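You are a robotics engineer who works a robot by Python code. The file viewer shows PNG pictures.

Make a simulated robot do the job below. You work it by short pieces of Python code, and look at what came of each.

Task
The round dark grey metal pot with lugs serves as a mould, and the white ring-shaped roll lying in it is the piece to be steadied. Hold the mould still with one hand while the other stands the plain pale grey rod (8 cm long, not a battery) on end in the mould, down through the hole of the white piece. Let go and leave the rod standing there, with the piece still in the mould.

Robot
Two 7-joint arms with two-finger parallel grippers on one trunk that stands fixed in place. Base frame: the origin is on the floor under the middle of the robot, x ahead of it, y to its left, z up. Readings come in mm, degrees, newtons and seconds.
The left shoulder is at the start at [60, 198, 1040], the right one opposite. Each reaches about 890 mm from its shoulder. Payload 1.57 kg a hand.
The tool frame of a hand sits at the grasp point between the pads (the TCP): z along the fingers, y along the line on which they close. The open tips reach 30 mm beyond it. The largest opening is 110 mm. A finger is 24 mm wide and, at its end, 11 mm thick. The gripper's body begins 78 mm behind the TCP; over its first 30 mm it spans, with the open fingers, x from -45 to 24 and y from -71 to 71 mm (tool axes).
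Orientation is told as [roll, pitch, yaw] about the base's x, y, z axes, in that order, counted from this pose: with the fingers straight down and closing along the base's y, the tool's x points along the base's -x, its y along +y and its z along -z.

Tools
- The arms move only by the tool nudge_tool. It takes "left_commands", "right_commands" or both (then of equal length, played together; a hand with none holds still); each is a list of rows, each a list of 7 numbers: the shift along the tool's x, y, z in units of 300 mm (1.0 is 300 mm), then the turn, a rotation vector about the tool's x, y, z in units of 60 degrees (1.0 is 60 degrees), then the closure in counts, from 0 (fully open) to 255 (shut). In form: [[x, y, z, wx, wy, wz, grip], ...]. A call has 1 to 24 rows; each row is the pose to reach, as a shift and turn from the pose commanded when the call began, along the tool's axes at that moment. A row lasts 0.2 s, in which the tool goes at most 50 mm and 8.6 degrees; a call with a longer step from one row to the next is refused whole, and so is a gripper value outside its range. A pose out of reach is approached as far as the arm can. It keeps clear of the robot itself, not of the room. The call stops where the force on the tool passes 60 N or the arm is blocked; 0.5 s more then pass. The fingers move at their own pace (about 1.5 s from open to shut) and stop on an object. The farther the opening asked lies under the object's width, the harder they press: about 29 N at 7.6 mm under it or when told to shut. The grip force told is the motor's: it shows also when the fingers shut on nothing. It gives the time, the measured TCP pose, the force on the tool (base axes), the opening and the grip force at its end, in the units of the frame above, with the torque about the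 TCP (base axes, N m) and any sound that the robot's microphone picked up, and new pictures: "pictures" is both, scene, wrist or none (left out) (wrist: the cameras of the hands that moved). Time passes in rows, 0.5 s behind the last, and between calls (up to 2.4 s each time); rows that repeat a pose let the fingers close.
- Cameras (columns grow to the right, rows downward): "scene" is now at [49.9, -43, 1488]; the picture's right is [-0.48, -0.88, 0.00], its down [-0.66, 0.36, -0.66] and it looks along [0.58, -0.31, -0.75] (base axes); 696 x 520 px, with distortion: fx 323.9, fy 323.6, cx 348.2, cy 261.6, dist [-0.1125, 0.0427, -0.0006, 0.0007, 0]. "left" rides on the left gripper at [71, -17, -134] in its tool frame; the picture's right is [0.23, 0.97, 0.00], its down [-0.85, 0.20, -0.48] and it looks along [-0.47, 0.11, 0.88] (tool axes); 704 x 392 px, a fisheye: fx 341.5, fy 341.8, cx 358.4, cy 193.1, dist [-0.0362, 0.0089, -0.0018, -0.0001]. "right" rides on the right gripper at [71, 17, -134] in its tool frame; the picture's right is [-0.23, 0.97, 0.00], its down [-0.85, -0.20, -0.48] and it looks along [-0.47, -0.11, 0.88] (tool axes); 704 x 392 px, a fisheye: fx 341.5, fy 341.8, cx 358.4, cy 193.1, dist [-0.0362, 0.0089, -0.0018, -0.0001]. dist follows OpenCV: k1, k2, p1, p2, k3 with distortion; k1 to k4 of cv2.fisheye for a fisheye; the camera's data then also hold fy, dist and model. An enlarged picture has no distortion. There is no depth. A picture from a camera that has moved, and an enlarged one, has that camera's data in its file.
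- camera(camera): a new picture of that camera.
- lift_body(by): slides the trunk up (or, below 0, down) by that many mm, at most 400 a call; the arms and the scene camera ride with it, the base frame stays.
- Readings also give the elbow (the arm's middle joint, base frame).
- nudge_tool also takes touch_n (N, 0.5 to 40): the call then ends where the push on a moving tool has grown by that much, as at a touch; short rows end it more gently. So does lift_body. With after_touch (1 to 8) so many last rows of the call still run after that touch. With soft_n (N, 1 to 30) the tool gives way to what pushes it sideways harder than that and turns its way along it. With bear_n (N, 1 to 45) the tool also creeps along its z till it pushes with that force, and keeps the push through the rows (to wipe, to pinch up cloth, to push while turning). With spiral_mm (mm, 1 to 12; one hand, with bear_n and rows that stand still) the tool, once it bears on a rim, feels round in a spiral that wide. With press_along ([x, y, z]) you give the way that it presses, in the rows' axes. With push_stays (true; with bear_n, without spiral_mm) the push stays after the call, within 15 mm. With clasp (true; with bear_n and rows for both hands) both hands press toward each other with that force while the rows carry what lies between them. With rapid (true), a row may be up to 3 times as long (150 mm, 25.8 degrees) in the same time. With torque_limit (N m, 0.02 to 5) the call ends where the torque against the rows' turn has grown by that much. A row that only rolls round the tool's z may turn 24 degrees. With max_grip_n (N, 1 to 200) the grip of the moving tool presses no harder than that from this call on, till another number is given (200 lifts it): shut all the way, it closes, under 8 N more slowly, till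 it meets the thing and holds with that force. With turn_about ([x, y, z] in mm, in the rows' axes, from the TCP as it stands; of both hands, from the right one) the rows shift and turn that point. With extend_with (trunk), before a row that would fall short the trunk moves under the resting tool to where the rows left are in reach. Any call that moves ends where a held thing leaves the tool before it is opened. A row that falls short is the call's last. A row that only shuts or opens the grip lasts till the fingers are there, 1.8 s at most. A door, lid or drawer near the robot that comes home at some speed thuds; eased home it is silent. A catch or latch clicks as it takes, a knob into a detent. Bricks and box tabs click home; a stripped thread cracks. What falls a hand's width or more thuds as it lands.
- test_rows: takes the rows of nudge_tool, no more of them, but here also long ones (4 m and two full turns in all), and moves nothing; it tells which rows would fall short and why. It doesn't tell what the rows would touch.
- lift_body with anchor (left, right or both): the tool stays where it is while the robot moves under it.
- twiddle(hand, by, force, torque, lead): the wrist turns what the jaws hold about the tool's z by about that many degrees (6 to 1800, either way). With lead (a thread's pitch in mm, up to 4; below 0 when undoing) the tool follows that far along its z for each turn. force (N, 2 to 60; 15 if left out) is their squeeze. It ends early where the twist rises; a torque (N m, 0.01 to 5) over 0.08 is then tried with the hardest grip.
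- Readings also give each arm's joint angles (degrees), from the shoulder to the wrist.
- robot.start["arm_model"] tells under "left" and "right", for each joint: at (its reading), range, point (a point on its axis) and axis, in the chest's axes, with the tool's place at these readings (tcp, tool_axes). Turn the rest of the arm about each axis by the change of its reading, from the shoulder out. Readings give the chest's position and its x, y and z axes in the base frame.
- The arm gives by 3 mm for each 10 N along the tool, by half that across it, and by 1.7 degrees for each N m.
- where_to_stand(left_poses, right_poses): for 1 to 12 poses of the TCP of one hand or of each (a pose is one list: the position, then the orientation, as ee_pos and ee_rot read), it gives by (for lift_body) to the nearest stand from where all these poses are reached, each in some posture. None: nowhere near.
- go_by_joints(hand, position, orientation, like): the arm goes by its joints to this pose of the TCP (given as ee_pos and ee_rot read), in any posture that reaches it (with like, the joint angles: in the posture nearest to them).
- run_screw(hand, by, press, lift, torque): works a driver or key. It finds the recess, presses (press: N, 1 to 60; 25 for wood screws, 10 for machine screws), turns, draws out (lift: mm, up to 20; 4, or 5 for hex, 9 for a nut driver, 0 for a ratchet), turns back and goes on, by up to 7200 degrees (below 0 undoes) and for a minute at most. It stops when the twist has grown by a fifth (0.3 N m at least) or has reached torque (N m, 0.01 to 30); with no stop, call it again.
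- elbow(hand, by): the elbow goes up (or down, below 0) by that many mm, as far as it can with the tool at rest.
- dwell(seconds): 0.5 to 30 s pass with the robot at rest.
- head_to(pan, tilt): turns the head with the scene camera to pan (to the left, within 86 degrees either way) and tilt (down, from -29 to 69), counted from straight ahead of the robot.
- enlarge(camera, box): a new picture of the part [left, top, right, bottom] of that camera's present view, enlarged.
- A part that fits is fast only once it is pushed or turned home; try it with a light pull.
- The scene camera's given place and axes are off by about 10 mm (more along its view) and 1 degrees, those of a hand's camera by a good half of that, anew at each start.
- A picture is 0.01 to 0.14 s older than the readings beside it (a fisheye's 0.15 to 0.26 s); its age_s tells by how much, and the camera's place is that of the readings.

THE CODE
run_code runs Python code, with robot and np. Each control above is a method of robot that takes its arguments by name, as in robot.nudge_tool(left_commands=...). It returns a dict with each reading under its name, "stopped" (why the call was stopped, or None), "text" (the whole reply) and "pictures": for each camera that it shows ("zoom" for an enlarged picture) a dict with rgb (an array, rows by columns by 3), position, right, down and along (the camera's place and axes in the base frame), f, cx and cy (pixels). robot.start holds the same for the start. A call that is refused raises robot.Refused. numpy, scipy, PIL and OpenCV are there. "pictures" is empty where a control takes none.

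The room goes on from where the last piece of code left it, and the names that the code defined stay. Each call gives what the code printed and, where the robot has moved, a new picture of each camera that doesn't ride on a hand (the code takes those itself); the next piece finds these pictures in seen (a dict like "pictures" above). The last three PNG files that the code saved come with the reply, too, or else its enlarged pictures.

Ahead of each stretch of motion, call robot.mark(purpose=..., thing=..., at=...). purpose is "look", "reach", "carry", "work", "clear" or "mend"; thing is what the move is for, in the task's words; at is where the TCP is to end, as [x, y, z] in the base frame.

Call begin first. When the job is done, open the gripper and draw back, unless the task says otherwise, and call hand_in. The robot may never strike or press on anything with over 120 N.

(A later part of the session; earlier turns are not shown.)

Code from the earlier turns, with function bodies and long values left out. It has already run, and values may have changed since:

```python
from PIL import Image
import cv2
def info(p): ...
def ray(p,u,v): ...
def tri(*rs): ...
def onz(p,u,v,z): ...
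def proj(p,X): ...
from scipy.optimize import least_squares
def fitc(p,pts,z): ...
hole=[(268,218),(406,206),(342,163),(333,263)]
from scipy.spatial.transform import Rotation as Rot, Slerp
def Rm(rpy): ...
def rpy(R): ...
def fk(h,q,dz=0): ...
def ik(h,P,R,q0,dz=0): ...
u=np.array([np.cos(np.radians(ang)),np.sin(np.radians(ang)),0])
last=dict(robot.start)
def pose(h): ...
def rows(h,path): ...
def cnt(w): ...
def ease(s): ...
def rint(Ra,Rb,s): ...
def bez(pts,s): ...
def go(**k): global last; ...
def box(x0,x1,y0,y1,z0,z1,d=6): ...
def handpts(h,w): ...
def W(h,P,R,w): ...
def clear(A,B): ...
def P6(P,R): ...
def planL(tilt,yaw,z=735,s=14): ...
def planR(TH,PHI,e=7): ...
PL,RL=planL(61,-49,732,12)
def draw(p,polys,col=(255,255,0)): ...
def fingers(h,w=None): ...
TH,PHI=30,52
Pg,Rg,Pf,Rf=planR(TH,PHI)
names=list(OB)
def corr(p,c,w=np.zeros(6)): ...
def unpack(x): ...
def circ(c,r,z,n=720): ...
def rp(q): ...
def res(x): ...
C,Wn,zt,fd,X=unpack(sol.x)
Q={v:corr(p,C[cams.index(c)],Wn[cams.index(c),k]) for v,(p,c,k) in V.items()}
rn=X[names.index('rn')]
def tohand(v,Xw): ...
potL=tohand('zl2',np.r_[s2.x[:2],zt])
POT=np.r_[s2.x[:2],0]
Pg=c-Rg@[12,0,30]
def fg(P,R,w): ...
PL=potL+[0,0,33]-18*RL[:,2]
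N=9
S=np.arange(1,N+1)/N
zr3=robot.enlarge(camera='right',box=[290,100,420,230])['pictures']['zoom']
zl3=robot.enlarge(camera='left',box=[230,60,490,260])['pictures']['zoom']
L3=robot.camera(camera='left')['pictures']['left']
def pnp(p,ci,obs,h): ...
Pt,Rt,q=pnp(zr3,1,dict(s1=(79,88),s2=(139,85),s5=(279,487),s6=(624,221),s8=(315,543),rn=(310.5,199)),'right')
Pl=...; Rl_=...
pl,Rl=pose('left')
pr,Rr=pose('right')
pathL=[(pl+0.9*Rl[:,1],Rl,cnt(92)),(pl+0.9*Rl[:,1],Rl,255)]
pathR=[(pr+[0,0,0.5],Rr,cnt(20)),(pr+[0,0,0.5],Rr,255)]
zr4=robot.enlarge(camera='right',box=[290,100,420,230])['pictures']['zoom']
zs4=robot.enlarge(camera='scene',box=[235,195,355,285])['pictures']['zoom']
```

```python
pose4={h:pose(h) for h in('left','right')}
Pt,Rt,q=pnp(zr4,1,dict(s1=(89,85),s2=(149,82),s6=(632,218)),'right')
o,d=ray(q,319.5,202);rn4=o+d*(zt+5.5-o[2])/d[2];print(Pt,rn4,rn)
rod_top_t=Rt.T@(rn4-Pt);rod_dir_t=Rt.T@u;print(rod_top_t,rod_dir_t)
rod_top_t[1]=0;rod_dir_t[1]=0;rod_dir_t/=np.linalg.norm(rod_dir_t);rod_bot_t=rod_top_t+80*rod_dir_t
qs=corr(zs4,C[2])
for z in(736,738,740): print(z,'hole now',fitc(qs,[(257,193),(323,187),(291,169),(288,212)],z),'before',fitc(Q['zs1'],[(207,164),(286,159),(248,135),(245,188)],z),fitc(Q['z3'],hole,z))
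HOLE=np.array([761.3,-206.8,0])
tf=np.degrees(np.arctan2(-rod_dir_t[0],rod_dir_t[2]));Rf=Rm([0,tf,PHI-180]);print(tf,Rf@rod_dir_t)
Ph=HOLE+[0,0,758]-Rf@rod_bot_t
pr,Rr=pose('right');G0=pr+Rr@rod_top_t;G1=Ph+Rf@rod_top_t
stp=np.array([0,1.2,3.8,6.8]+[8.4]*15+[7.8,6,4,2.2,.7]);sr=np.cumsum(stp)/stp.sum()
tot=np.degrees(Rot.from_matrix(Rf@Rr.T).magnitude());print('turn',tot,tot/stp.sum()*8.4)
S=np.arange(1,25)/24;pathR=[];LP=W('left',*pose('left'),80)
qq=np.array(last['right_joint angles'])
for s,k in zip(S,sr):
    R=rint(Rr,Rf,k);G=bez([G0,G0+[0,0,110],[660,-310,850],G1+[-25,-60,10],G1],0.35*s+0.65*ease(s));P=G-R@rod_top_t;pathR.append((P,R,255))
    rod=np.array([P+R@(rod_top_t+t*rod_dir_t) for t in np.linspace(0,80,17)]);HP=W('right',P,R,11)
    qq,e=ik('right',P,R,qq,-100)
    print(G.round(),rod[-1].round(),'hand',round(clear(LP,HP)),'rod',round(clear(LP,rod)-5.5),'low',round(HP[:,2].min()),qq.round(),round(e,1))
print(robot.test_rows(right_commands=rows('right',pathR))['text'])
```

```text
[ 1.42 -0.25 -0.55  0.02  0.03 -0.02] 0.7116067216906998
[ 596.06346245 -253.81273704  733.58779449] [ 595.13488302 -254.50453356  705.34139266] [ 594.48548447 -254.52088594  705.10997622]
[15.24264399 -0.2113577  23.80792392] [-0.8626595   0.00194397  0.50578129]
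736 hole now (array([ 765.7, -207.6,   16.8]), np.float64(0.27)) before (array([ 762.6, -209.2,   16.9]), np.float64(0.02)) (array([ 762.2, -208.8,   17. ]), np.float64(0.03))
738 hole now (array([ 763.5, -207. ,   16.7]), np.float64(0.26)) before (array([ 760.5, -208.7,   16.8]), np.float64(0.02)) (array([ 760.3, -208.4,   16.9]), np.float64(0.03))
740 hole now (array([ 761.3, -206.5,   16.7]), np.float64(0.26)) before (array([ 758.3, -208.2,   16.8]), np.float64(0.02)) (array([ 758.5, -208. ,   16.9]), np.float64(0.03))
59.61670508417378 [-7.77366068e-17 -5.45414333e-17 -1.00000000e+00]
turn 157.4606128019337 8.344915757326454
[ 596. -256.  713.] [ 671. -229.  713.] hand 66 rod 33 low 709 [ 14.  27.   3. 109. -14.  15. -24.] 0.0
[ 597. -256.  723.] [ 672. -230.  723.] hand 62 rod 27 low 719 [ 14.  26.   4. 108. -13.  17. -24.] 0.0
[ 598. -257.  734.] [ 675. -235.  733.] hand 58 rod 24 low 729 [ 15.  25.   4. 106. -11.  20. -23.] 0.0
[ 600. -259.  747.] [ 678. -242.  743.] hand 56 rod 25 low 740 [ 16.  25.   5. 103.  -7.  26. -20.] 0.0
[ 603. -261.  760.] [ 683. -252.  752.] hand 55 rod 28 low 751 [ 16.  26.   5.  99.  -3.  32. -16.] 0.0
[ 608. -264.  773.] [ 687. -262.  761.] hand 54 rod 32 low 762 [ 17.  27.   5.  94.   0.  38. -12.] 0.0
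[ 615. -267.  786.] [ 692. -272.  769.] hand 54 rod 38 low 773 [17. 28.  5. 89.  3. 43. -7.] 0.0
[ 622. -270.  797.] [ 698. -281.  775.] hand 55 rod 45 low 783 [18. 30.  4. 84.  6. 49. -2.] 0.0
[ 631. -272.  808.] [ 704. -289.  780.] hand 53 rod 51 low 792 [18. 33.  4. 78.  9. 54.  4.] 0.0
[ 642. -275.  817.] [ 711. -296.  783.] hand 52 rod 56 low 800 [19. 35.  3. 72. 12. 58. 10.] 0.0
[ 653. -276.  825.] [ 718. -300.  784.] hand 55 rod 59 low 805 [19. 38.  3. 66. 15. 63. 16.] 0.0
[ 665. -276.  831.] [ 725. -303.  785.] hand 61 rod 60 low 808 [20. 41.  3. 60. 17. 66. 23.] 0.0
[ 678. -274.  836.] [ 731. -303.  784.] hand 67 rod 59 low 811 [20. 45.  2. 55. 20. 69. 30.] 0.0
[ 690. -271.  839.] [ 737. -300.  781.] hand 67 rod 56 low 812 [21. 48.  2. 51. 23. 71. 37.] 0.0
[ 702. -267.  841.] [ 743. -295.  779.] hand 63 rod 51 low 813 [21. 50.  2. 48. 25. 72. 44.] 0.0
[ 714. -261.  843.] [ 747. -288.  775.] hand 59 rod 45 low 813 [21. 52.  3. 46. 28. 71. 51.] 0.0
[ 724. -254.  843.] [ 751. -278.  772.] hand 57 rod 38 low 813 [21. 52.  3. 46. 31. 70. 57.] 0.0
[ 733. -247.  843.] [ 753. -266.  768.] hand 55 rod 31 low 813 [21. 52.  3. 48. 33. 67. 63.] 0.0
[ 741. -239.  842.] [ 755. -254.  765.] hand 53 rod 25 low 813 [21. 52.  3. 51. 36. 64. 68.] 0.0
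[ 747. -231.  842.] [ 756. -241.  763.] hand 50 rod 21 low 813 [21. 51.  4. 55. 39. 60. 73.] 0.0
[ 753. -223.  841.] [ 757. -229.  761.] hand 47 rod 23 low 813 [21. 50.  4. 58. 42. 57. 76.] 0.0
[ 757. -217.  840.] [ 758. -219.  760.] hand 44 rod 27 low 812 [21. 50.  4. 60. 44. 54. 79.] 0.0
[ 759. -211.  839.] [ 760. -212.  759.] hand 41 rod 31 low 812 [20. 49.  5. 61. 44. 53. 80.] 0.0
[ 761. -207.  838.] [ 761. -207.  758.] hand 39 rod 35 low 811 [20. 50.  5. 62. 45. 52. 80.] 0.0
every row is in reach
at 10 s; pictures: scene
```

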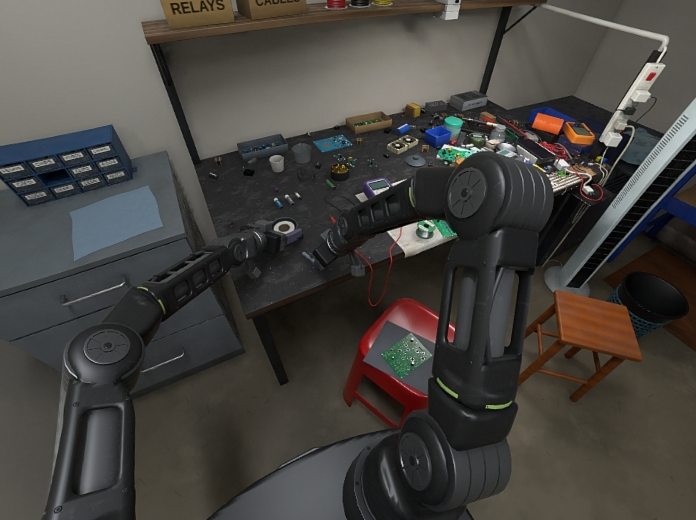

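```python
HOLE=np.array([762.5,-207,0]);Ph=HOLE+[0,0,760]-Rf@rod_bot_t;G1=Ph+Rf@rod_top_t
pathR=[]
for s,k in zip(S,sr):
    R=rint(Rr,Rf,k);G=bez([G0,G0+[0,0,110],[655,-308,850],G1+[-28,-60,10],G1],0.35*s+0.65*ease(s));pathR.append((G-R@rod_top_t,R,255))
robot.mark(purpose='carry',thing='pale grey rod',at=[float(x) for x in Ph])
r=go(right_commands=rows('right',pathR))
print(Ph,rpy(Rf))
pose5={h:pose(h) for h in('left','right')}
R5=robot.camera(camera='right')['pictures']['right']
zl5=robot.enlarge(camera='left',box=[260,90,460,290])['pictures']['zoom']
zs5=robot.enlarge(camera='scene',box=[240,175,330,255])['pictures']['zoom']
Image.fromarray(R5['rgb']).save('a.png');Image.fromarray(zl5['rgb']).save('b.png');Image.fromarray(zs5['rgb']).save('c.png')
```

```text
time: 14.8
left_ee_pos: [753.3, -197.0, 741.8]
left_ee_rot: [-0.4, -61.1, -48.9]
left_ft_force: [0.3, -0.4, 1.4]
left_wrist_torque: [-0.1, -0.02, -0.03]
left_grip_width: 79.7
left_grasp_force: 17.7
left_joint angles: [-1.2, 82.3, 38.3, 55.2, -50.0, 8.6, -15.3]
left_elbow: [370.3, 177.2, 962.4]
right_ee_pos: [745.3, -226.9, 838.5]
right_ee_rot: [-0.8, 59.5, -128.5]
right_ft_force: [-0.6, -0.2, 1.4]
right_wrist_torque: [0.03, -0.02, -0.01]
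right_grip_width: 11.2
right_grasp_force: 19.4
right_joint angles: [19.2, 48.7, 3.5, 62.7, 45.8, 52.1, 80.3]
right_elbow: [300.6, -335.7, 1077.7]
right joints allow a turn about the tool's z of: [100.0, -290.0]
trunk travel left (down, up): [-388.0, 202.0]
chest position: [2.1, -0.6, 940.7]
chest axes: [[1.0, 0.0, -0.0027], [0.0, 1.0, 0.0009], [0.0027, -0.0009, 1.0]]
head pan, tilt: [-28.4, 48.6]
[ 745.10902207 -229.25943667  838.89238868] [   0.           59.61670508 -128.        ]
at 15 s; pictures: scene, a.png, b.png, c.png
```

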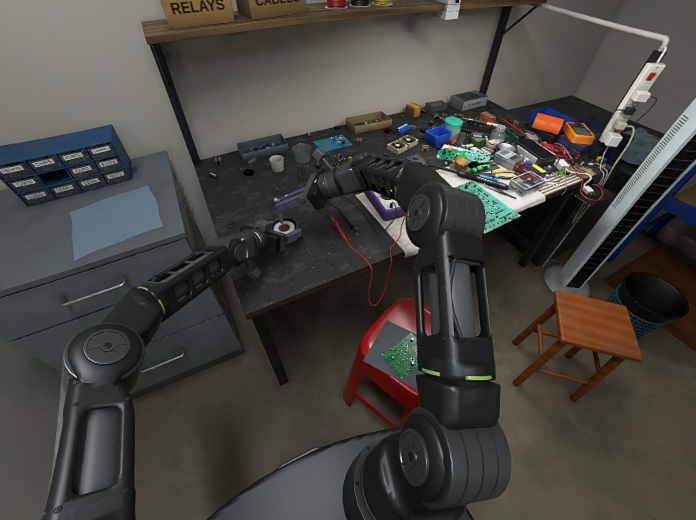

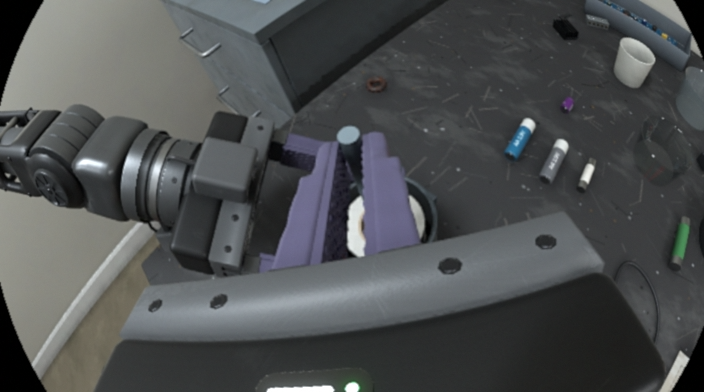

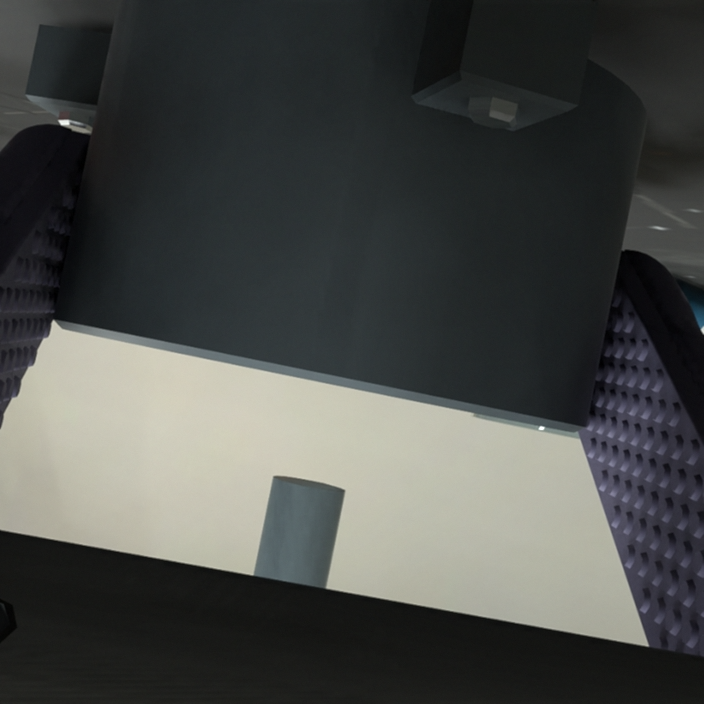

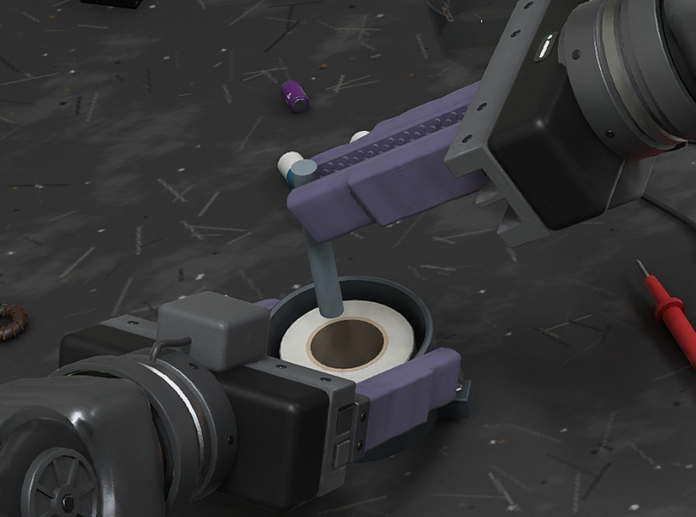

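```python
ql=corr(zl5,C[0]);qs=corr(zs5,C[2])
zr5=robot.enlarge(camera='right',box=[290,100,420,230])['pictures']['zoom'];qr=corr(zr5,C[1])
zs5b=robot.enlarge(camera='scene',box=[262,190,312,240])['pictures']['zoom']
P,R=pose('right');top=P+R@rod_top_t;bot=P+R@rod_bot_t;print('kin',top,bot)
print('bottom tri',tri(ray(ql,309,483),ray(qs,331.5,310)),'top tri',tri(ray(qr,319.5,202),ray(qs,304,167)))
g=cv2.cvtColor(zl5['rgb'],cv2.COLOR_RGB2GRAY).astype(float);E=[]
for v in range(495,572,3):
    row=g[v,230:370];th=(row[:10].mean()+110)/2;i=np.where(row<th)[0];a,b=i[0],i[-1]
    E.append((v,230+a-1+(row[a-1]-th)/(row[a-1]-row[a]),230+b+(th-row[b])/(row[b+1]-row[b])))
E=np.array(E);k=np.polyfit(E[:,0],E[:,1:].mean(1),1)
n1=np.cross(ray(ql,np.polyval(k,490),490)[1],ray(ql,np.polyval(k,575),575)[1]);n1/=np.linalg.norm(n1)
n2=np.cross(ray(qs,331.5,310)[1],ray(qs,304,167)[1]);n2/=np.linalg.norm(n2)
print('lean left cam',np.degrees(np.arcsin(n1[2])),n1,'lean scene',np.degrees(np.arcsin(n2[2])),n2)
print('hole',fitc(qs,[(310,346),(384,340),(348,319),(345,368)],738))
Image.fromarray(draw(corr(zs5b,C[2]),[[top,bot],circ(top,5.5,top[2]),circ(bot,5.5,bot[2]),circ(bot,5.5,738),circ(HOLE,17,738)])).save('a.png')
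Image.fromarray(np.hstack([zr4['rgb'],zr5['rgb']])).save('b.png')
```

```text
kin [ 762.6245395  -204.58608859  839.55124965] [ 762.07885339 -204.36458784  759.55341741]
bottom tri (array([ 761.5, -203.2,  761.1]), [0.9, 0.9]) top tri (array([ 765.2, -202.8,  840.4]), [0.5, 0.5])
lean left cam 0.3180946185868292 [-0.6941784  -0.71978158  0.00555177] lean scene 0.12649995215714896 [-0.21860184 -0.97581164  0.00220784]
hole (array([ 763.5, -207.2,   16.9]), np.float64(0.13))
at 15 s; pictures: a.png, b.png
```

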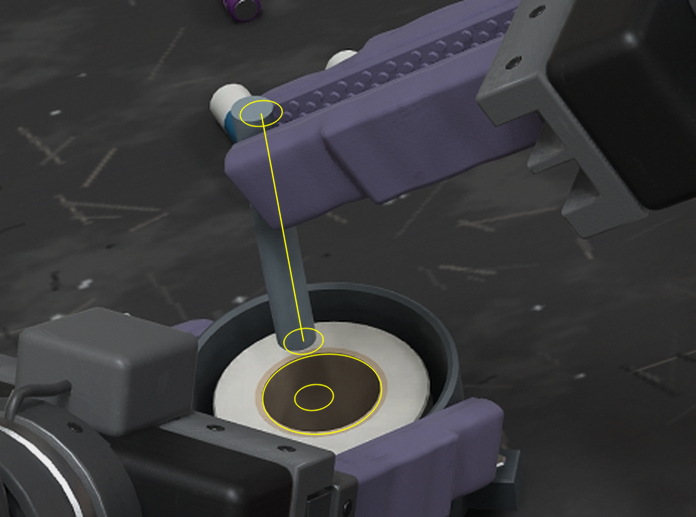

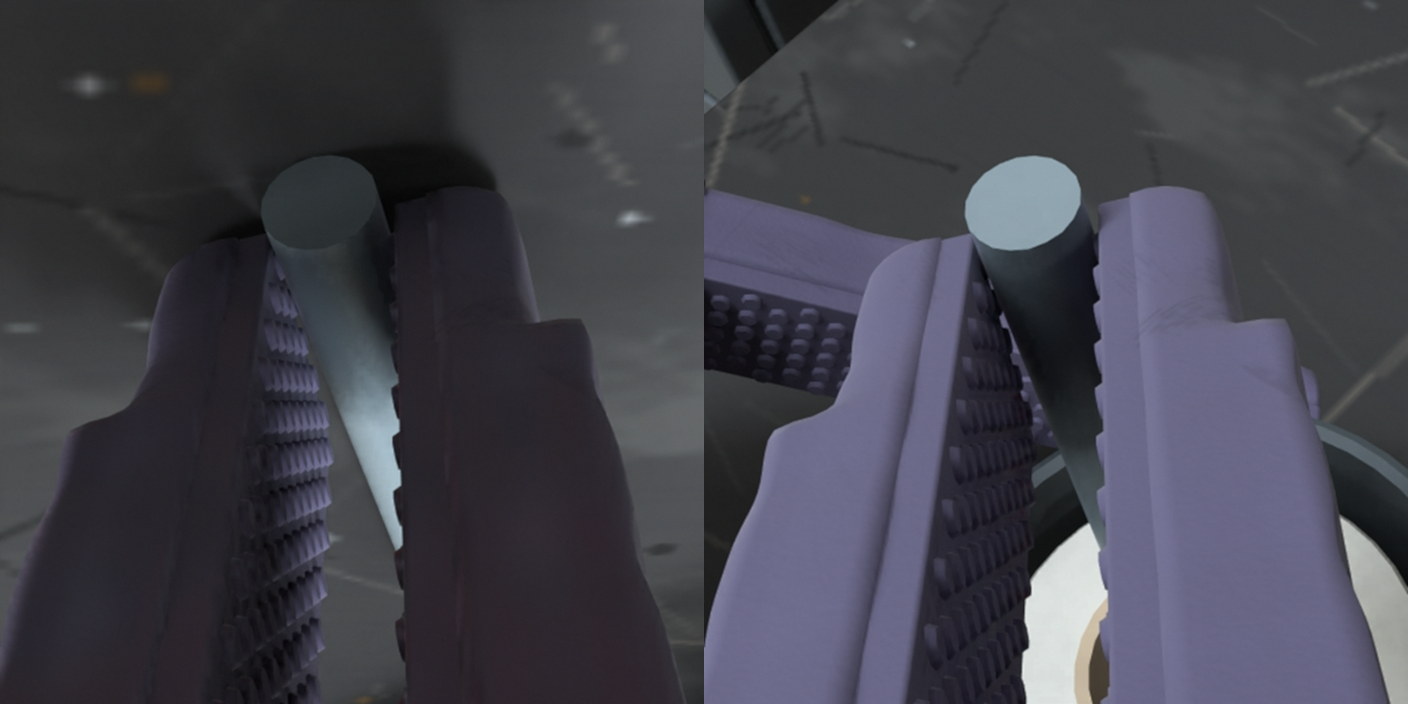

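```python
pr,Rr=pose('right');off=np.array([0.8,-3.4,0])
dz=list(np.linspace(5,50,10))+list(50+0.8*np.arange(1,15))
pathR=[(pr+off*min(1,d/20)-[0,0,d],Rr,255) for d in dz]
t=robot.test_rows(right_commands=rows('right',pathR))['text'];print(t)
if 'every row' in t:
    robot.mark(purpose='carry',thing='pale grey rod, down through the white piece in the mould',at=[float(x) for x in pr+off-[0,0,57]])
    r=go(right_commands=rows('right',pathR),touch_n=2.5)
    P,R=pose('right');print('bottom',P+R@rod_bot_t)
    zr6=robot.enlarge(camera='right',box=[290,100,420,230])['pictures']['zoom']
    zl6=robot.enlarge(camera='left',box=[260,90,460,290])['pictures']['zoom']
    zs6=robot.enlarge(camera='scene',box=[255,192,320,252])['pictures']['zoom']
```

```text
every row is in reach
time: 19.7
left_ee_pos: [753.3, -197.0, 741.8]
left_ee_rot: [-0.4, -61.1, -48.9]
left_ft_force: [-0.9, -0.1, 0.9]
left_wrist_torque: [-0.12, -0.03, 0.01]
left_grip_width: 79.7
left_grasp_force: 16.8
left_joint angles: [-1.2, 82.3, 38.3, 55.2, -50.0, 8.6, -15.3]
left_elbow: [367.2, 176.5, 966.3]
right_ee_pos: [747.0, -231.2, 781.4]
right_ee_rot: [-0.8, 59.5, -128.5]
right_ft_force: [0.2, 0.1, 0.7]
right_wrist_torque: [0.06, -0.04, 0.02]
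right_grip_width: 11.2
right_grasp_force: 19.1
right_joint angles: [22.0, 54.8, 4.7, 60.9, 47.2, 50.6, 74.8]
right_elbow: [315.0, -342.9, 1045.8]
right joints allow a turn about the tool's z of: [100.0, -290.0]
trunk travel left (down, up): [-389.0, 201.0]
chest position: [2.0, -0.6, 940.7]
chest axes: [[1.0, 0.0, -0.0026], [0.0, 1.0, 0.0009], [0.0026, -0.0009, 1.0]]
head pan, tilt: [-28.4, 48.6]
stopped in row 22 (right hand): the force on the tool changed by as much as was asked; the commanded pose now lies on the row's line, as far along as the tool got
bottom [ 763.77885339 -208.66458784  702.45341741]
at 20 s; pictures: scene, 086_zoom.png, 087_zoom.png, 088_zoom.png
```

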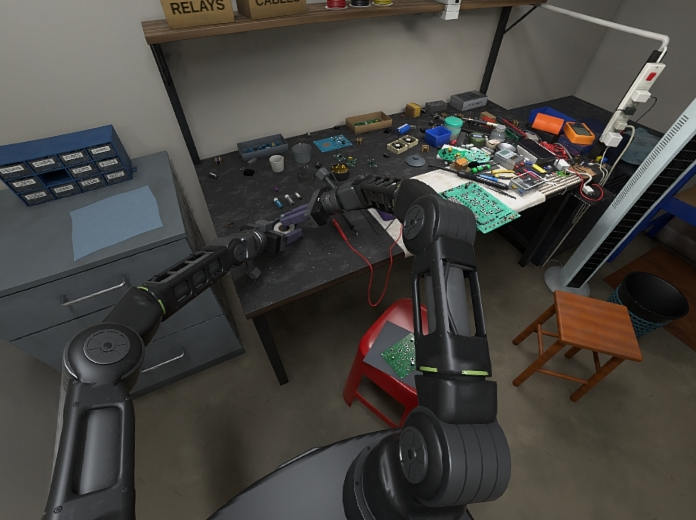

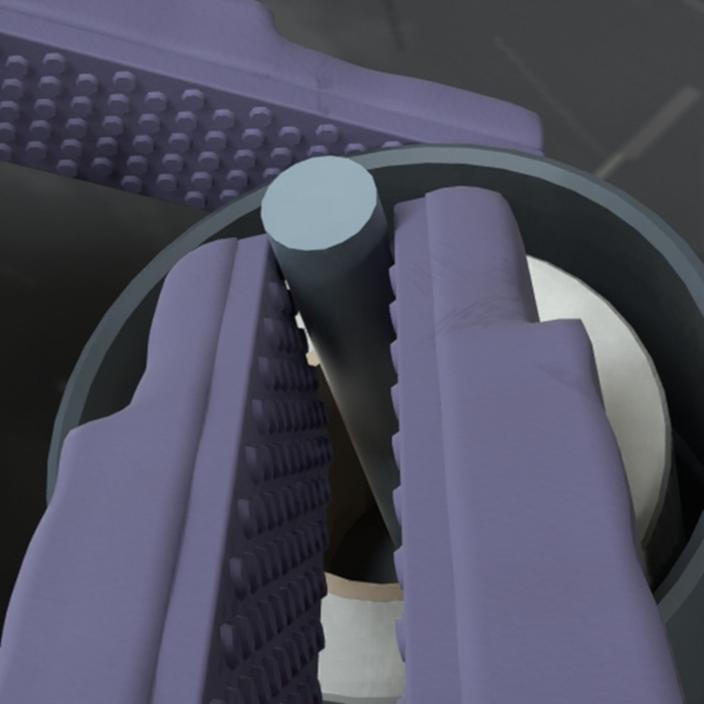

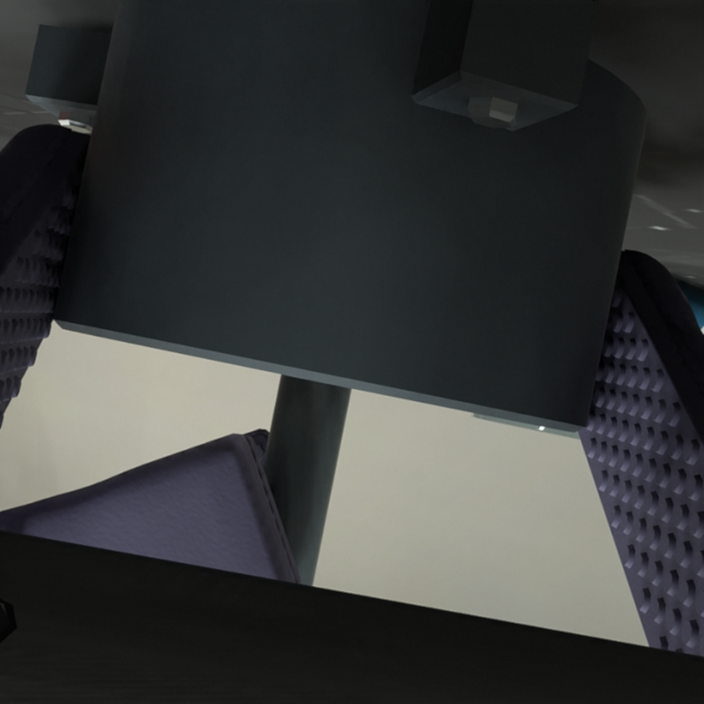

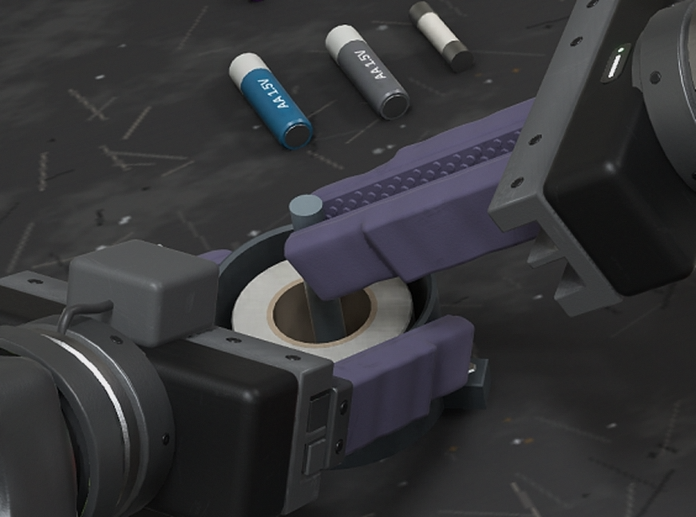

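```python
pr,Rr=pose('right')
PRend=pr-110*Rr[:,2]+[0,0,35]
robot.mark(purpose='clear',thing='pale grey rod',at=[float(x) for x in PRend])
r=go(right_commands=rows('right',[(pr,Rr,cnt(17)),(pr,Rr,cnt(28))]))
zr7=robot.enlarge(camera='right',box=[290,100,420,230])['pictures']['zoom']
zl7=robot.enlarge(camera='left',box=[260,90,460,290])['pictures']['zoom']
```

```text
time: 21.1
left_ee_pos: [753.3, -197.0, 741.8]
left_ee_rot: [-0.4, -61.1, -48.9]
left_ft_force: [0.4, -0.4, 0.6]
left_mean force: [0.2, 0.35, 0.83]
left_wrist_torque: [-0.09, -0.06, 0.0]
left_grip_width: 79.7
left_grasp_force: 17.1
left_joint angles: [-1.2, 82.3, 38.2, 55.2, -50.0, 8.6, -15.3]
left_elbow: [367.2, 176.5, 966.3]
right_ee_pos: [746.4, -231.6, 780.2]
right_ee_rot: [-0.1, 59.6, -128.2]
right_ft_force: [0.9, -0.5, -0.7]
right_mean force: [-0.32, 0.12, 0.39]
right_wrist_torque: [0.01, -0.01, -0.02]
right_grip_width: 27.8
right_grasp_force: 0.0
right_joint angles: [22.2, 54.7, 4.9, 61.4, 47.4, 50.1, 74.2]
right_elbow: [315.0, -345.2, 1044.8]
right joints allow a turn about the tool's z of: [100.0, -290.0]
trunk travel left (down, up): [-389.0, 201.0]
chest position: [2.1, -0.6, 940.7]
chest axes: [[1.0, 0.0, -0.0027], [0.0, 1.0, 0.001], [0.0027, -0.001, 1.0]]
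head pan, tilt: [-28.4, 48.6]
at 21 s; pictures: scene, 091_zoom.png, 092_zoom.png
```

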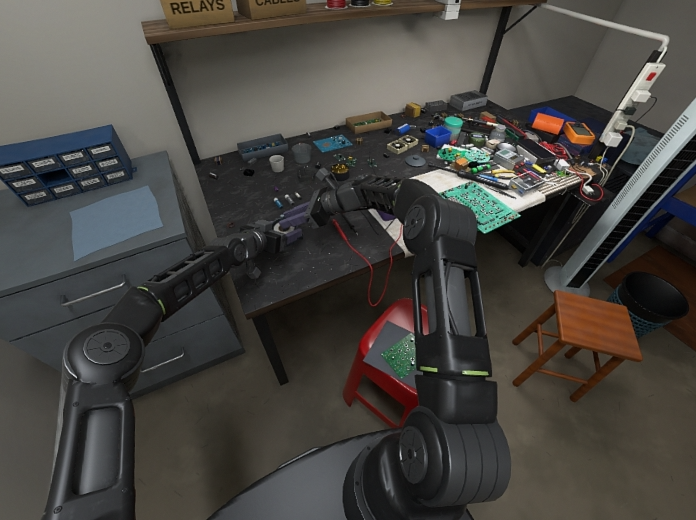

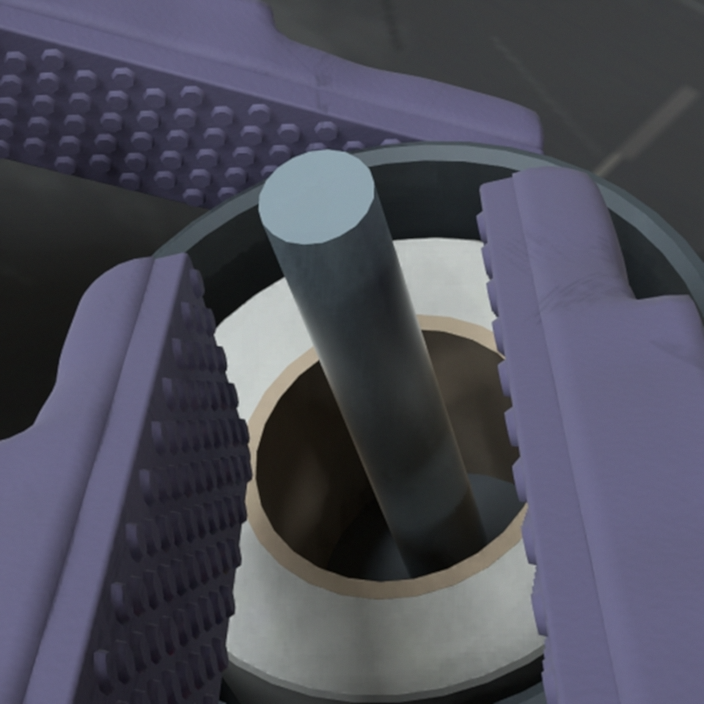

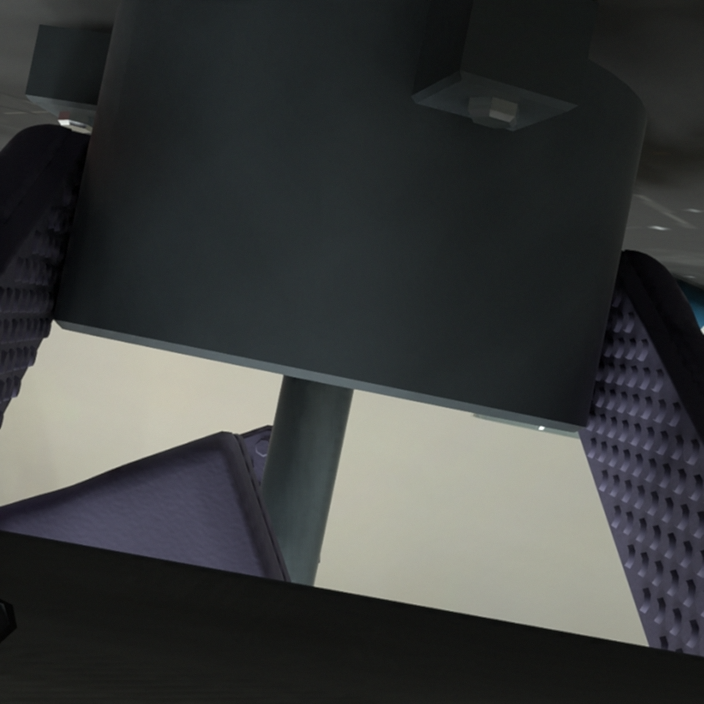

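```python
pr,Rr=pose('right');S=np.arange(1,9)/8
pathR=[(bez([pr,pr-55*Rr[:,2]+[0,0,12],PRend],ease(s)),Rr,cnt(28+82*max(0,(s-0.375)/0.625))) for s in S]
r=go(right_commands=rows('right',pathR))
pl,Rl=pose('left');PLend=pl-125*Rl[:,2]+[0,0,35]
robot.mark(purpose='clear',thing='mould',at=[float(x) for x in PLend])
S=np.arange(1,10)/9
pathL=[(pl,Rl,cnt(86)),(pl,Rl,0)]+[(bez([pl,pl-65*Rl[:,2]+[0,0,5],PLend],ease(s)),Rl,0) for s in S]
r=go(left_commands=rows('left',pathL))
zs8=robot.enlarge(camera='scene',box=[235,175,345,265])['pictures']['zoom']
zl8=robot.enlarge(camera='left',box=[290,10,450,150])['pictures']['zoom']
R8=robot.camera(camera='right')['pictures']['right']
Image.fromarray(zs8['rgb']).save('a.png');Image.fromarray(zl8['rgb'][::-1,::-1]).save('b.png');Image.fromarray(R8['rgb']).save('c.png')
```

```text
time: 23.1
left_ee_pos: [753.3, -197.1, 741.8]
left_ee_rot: [-0.4, -61.1, -48.9]
left_ft_force: [0.6, 0.4, 2.3]
left_wrist_torque: [-0.1, -0.07, -0.06]
left_grip_width: 79.7
left_grasp_force: 17.2
left_joint angles: [-1.2, 82.4, 38.3, 55.1, -50.0, 8.7, -15.4]
left_elbow: [369.1, 176.0, 963.1]
right_ee_pos: [689.1, -306.0, 874.5]
right_ee_rot: [-0.2, 59.4, -128.0]
right_ft_force: [0.0, -0.4, 0.0]
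right_wrist_torque: [-0.02, 0.02, 0.04]
right_grip_width: 110.1
right_grasp_force: 0.0
right_joint angles: [27.0, 38.8, 3.0, 69.2, 45.5, 60.1, 76.9]
right_elbow: [257.8, -367.2, 1111.2]
right joints allow a turn about the tool's z of: [100.0, -290.0]
trunk travel left (down, up): [-389.0, 201.0]
chest position: [1.9, -0.8, 940.7]
chest axes: [[1.0, 0.0, -0.0025], [0.0, 1.0, 0.0011], [0.0025, -0.0011, 1.0]]
head pan, tilt: [-28.4, 48.6]
time: 26.3
left_ee_pos: [681.1, -113.2, 835.7]
left_ee_rot: [-0.4, -60.9, -48.8]
left_ft_force: [-0.9, -0.6, 0.2]
left_wrist_torque: [0.04, -0.03, 0.01]
left_grip_width: 109.9
left_grasp_force: 0.1
left_joint angles: [5.1, 51.1, 30.4, 91.0, -44.5, 0.0, -5.7]
left_elbow: [318.3, 262.6, 1098.7]
right_ee_pos: [689.4, -305.6, 874.3]
right_ee_rot: [-0.2, 59.4, -128.0]
right_ft_force: [0.5, 0.5, -0.1]
right_wrist_torque: [-0.04, 0.02, -0.01]
right_grip_width: 110.1
right_grasp_force: 0.0
right_joint angles: [27.0, 38.9, 3.0, 69.0, 45.5, 60.2, 76.9]
right_elbow: [258.6, -366.2, 1107.7]
left joints allow a turn about the tool's z of: [280.0, -360.0]
trunk travel left (down, up): [-389.0, 201.0]
chest position: [1.7, -0.5, 940.7]
chest axes: [[1.0, 0.0, -0.0024], [0.0, 1.0, 0.0009], [0.0024, -0.0009, 1.0]]
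head pan, tilt: [-28.4, 48.6]
at 26 s; pictures: scene, a.png, b.png, c.png
```

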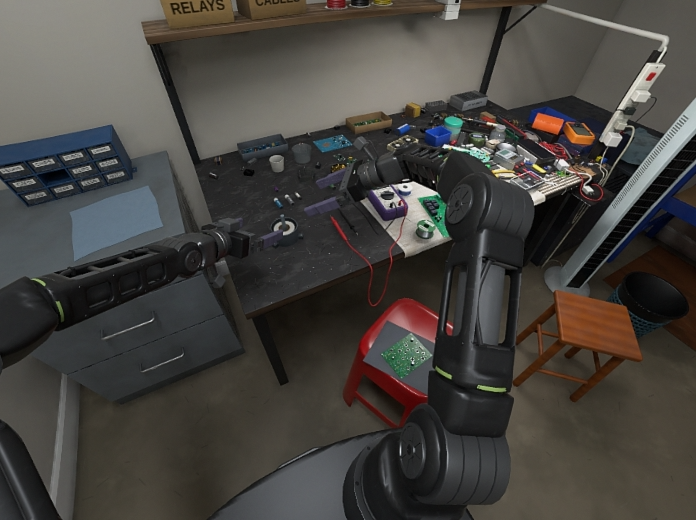

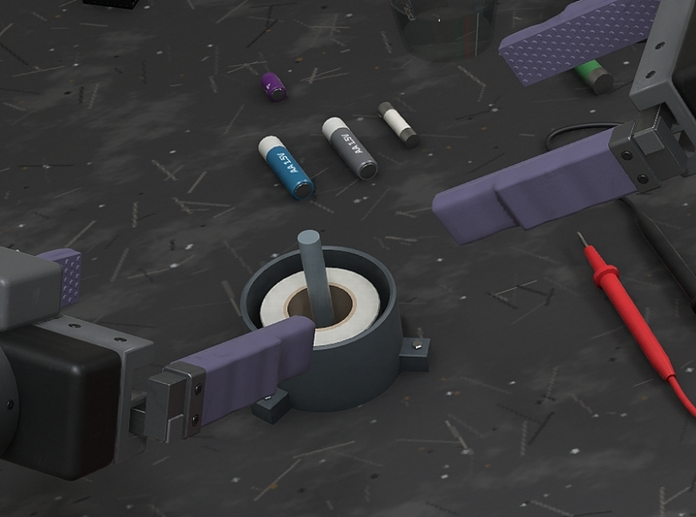

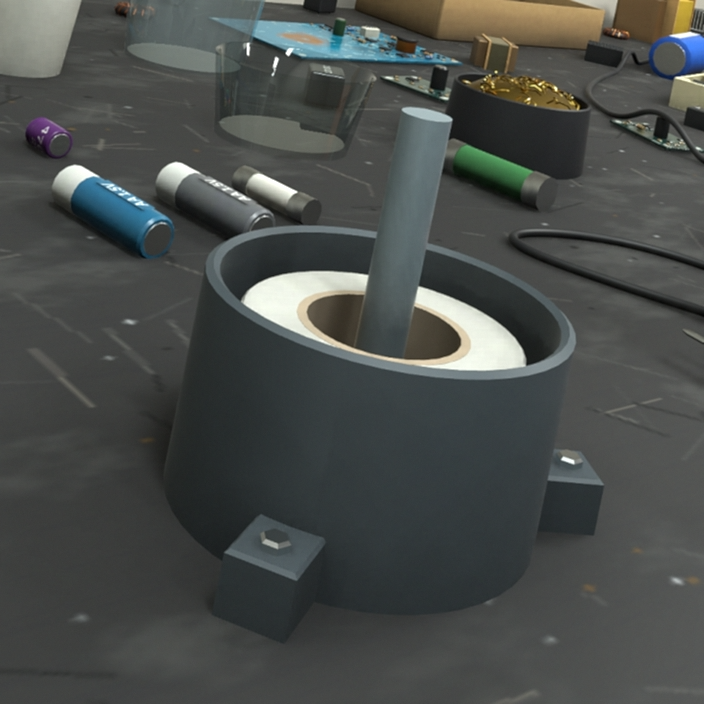

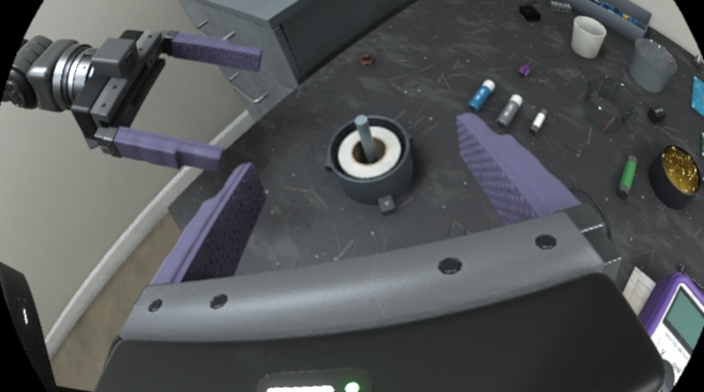

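Request:
hand_in()

```text
Handed in.
```

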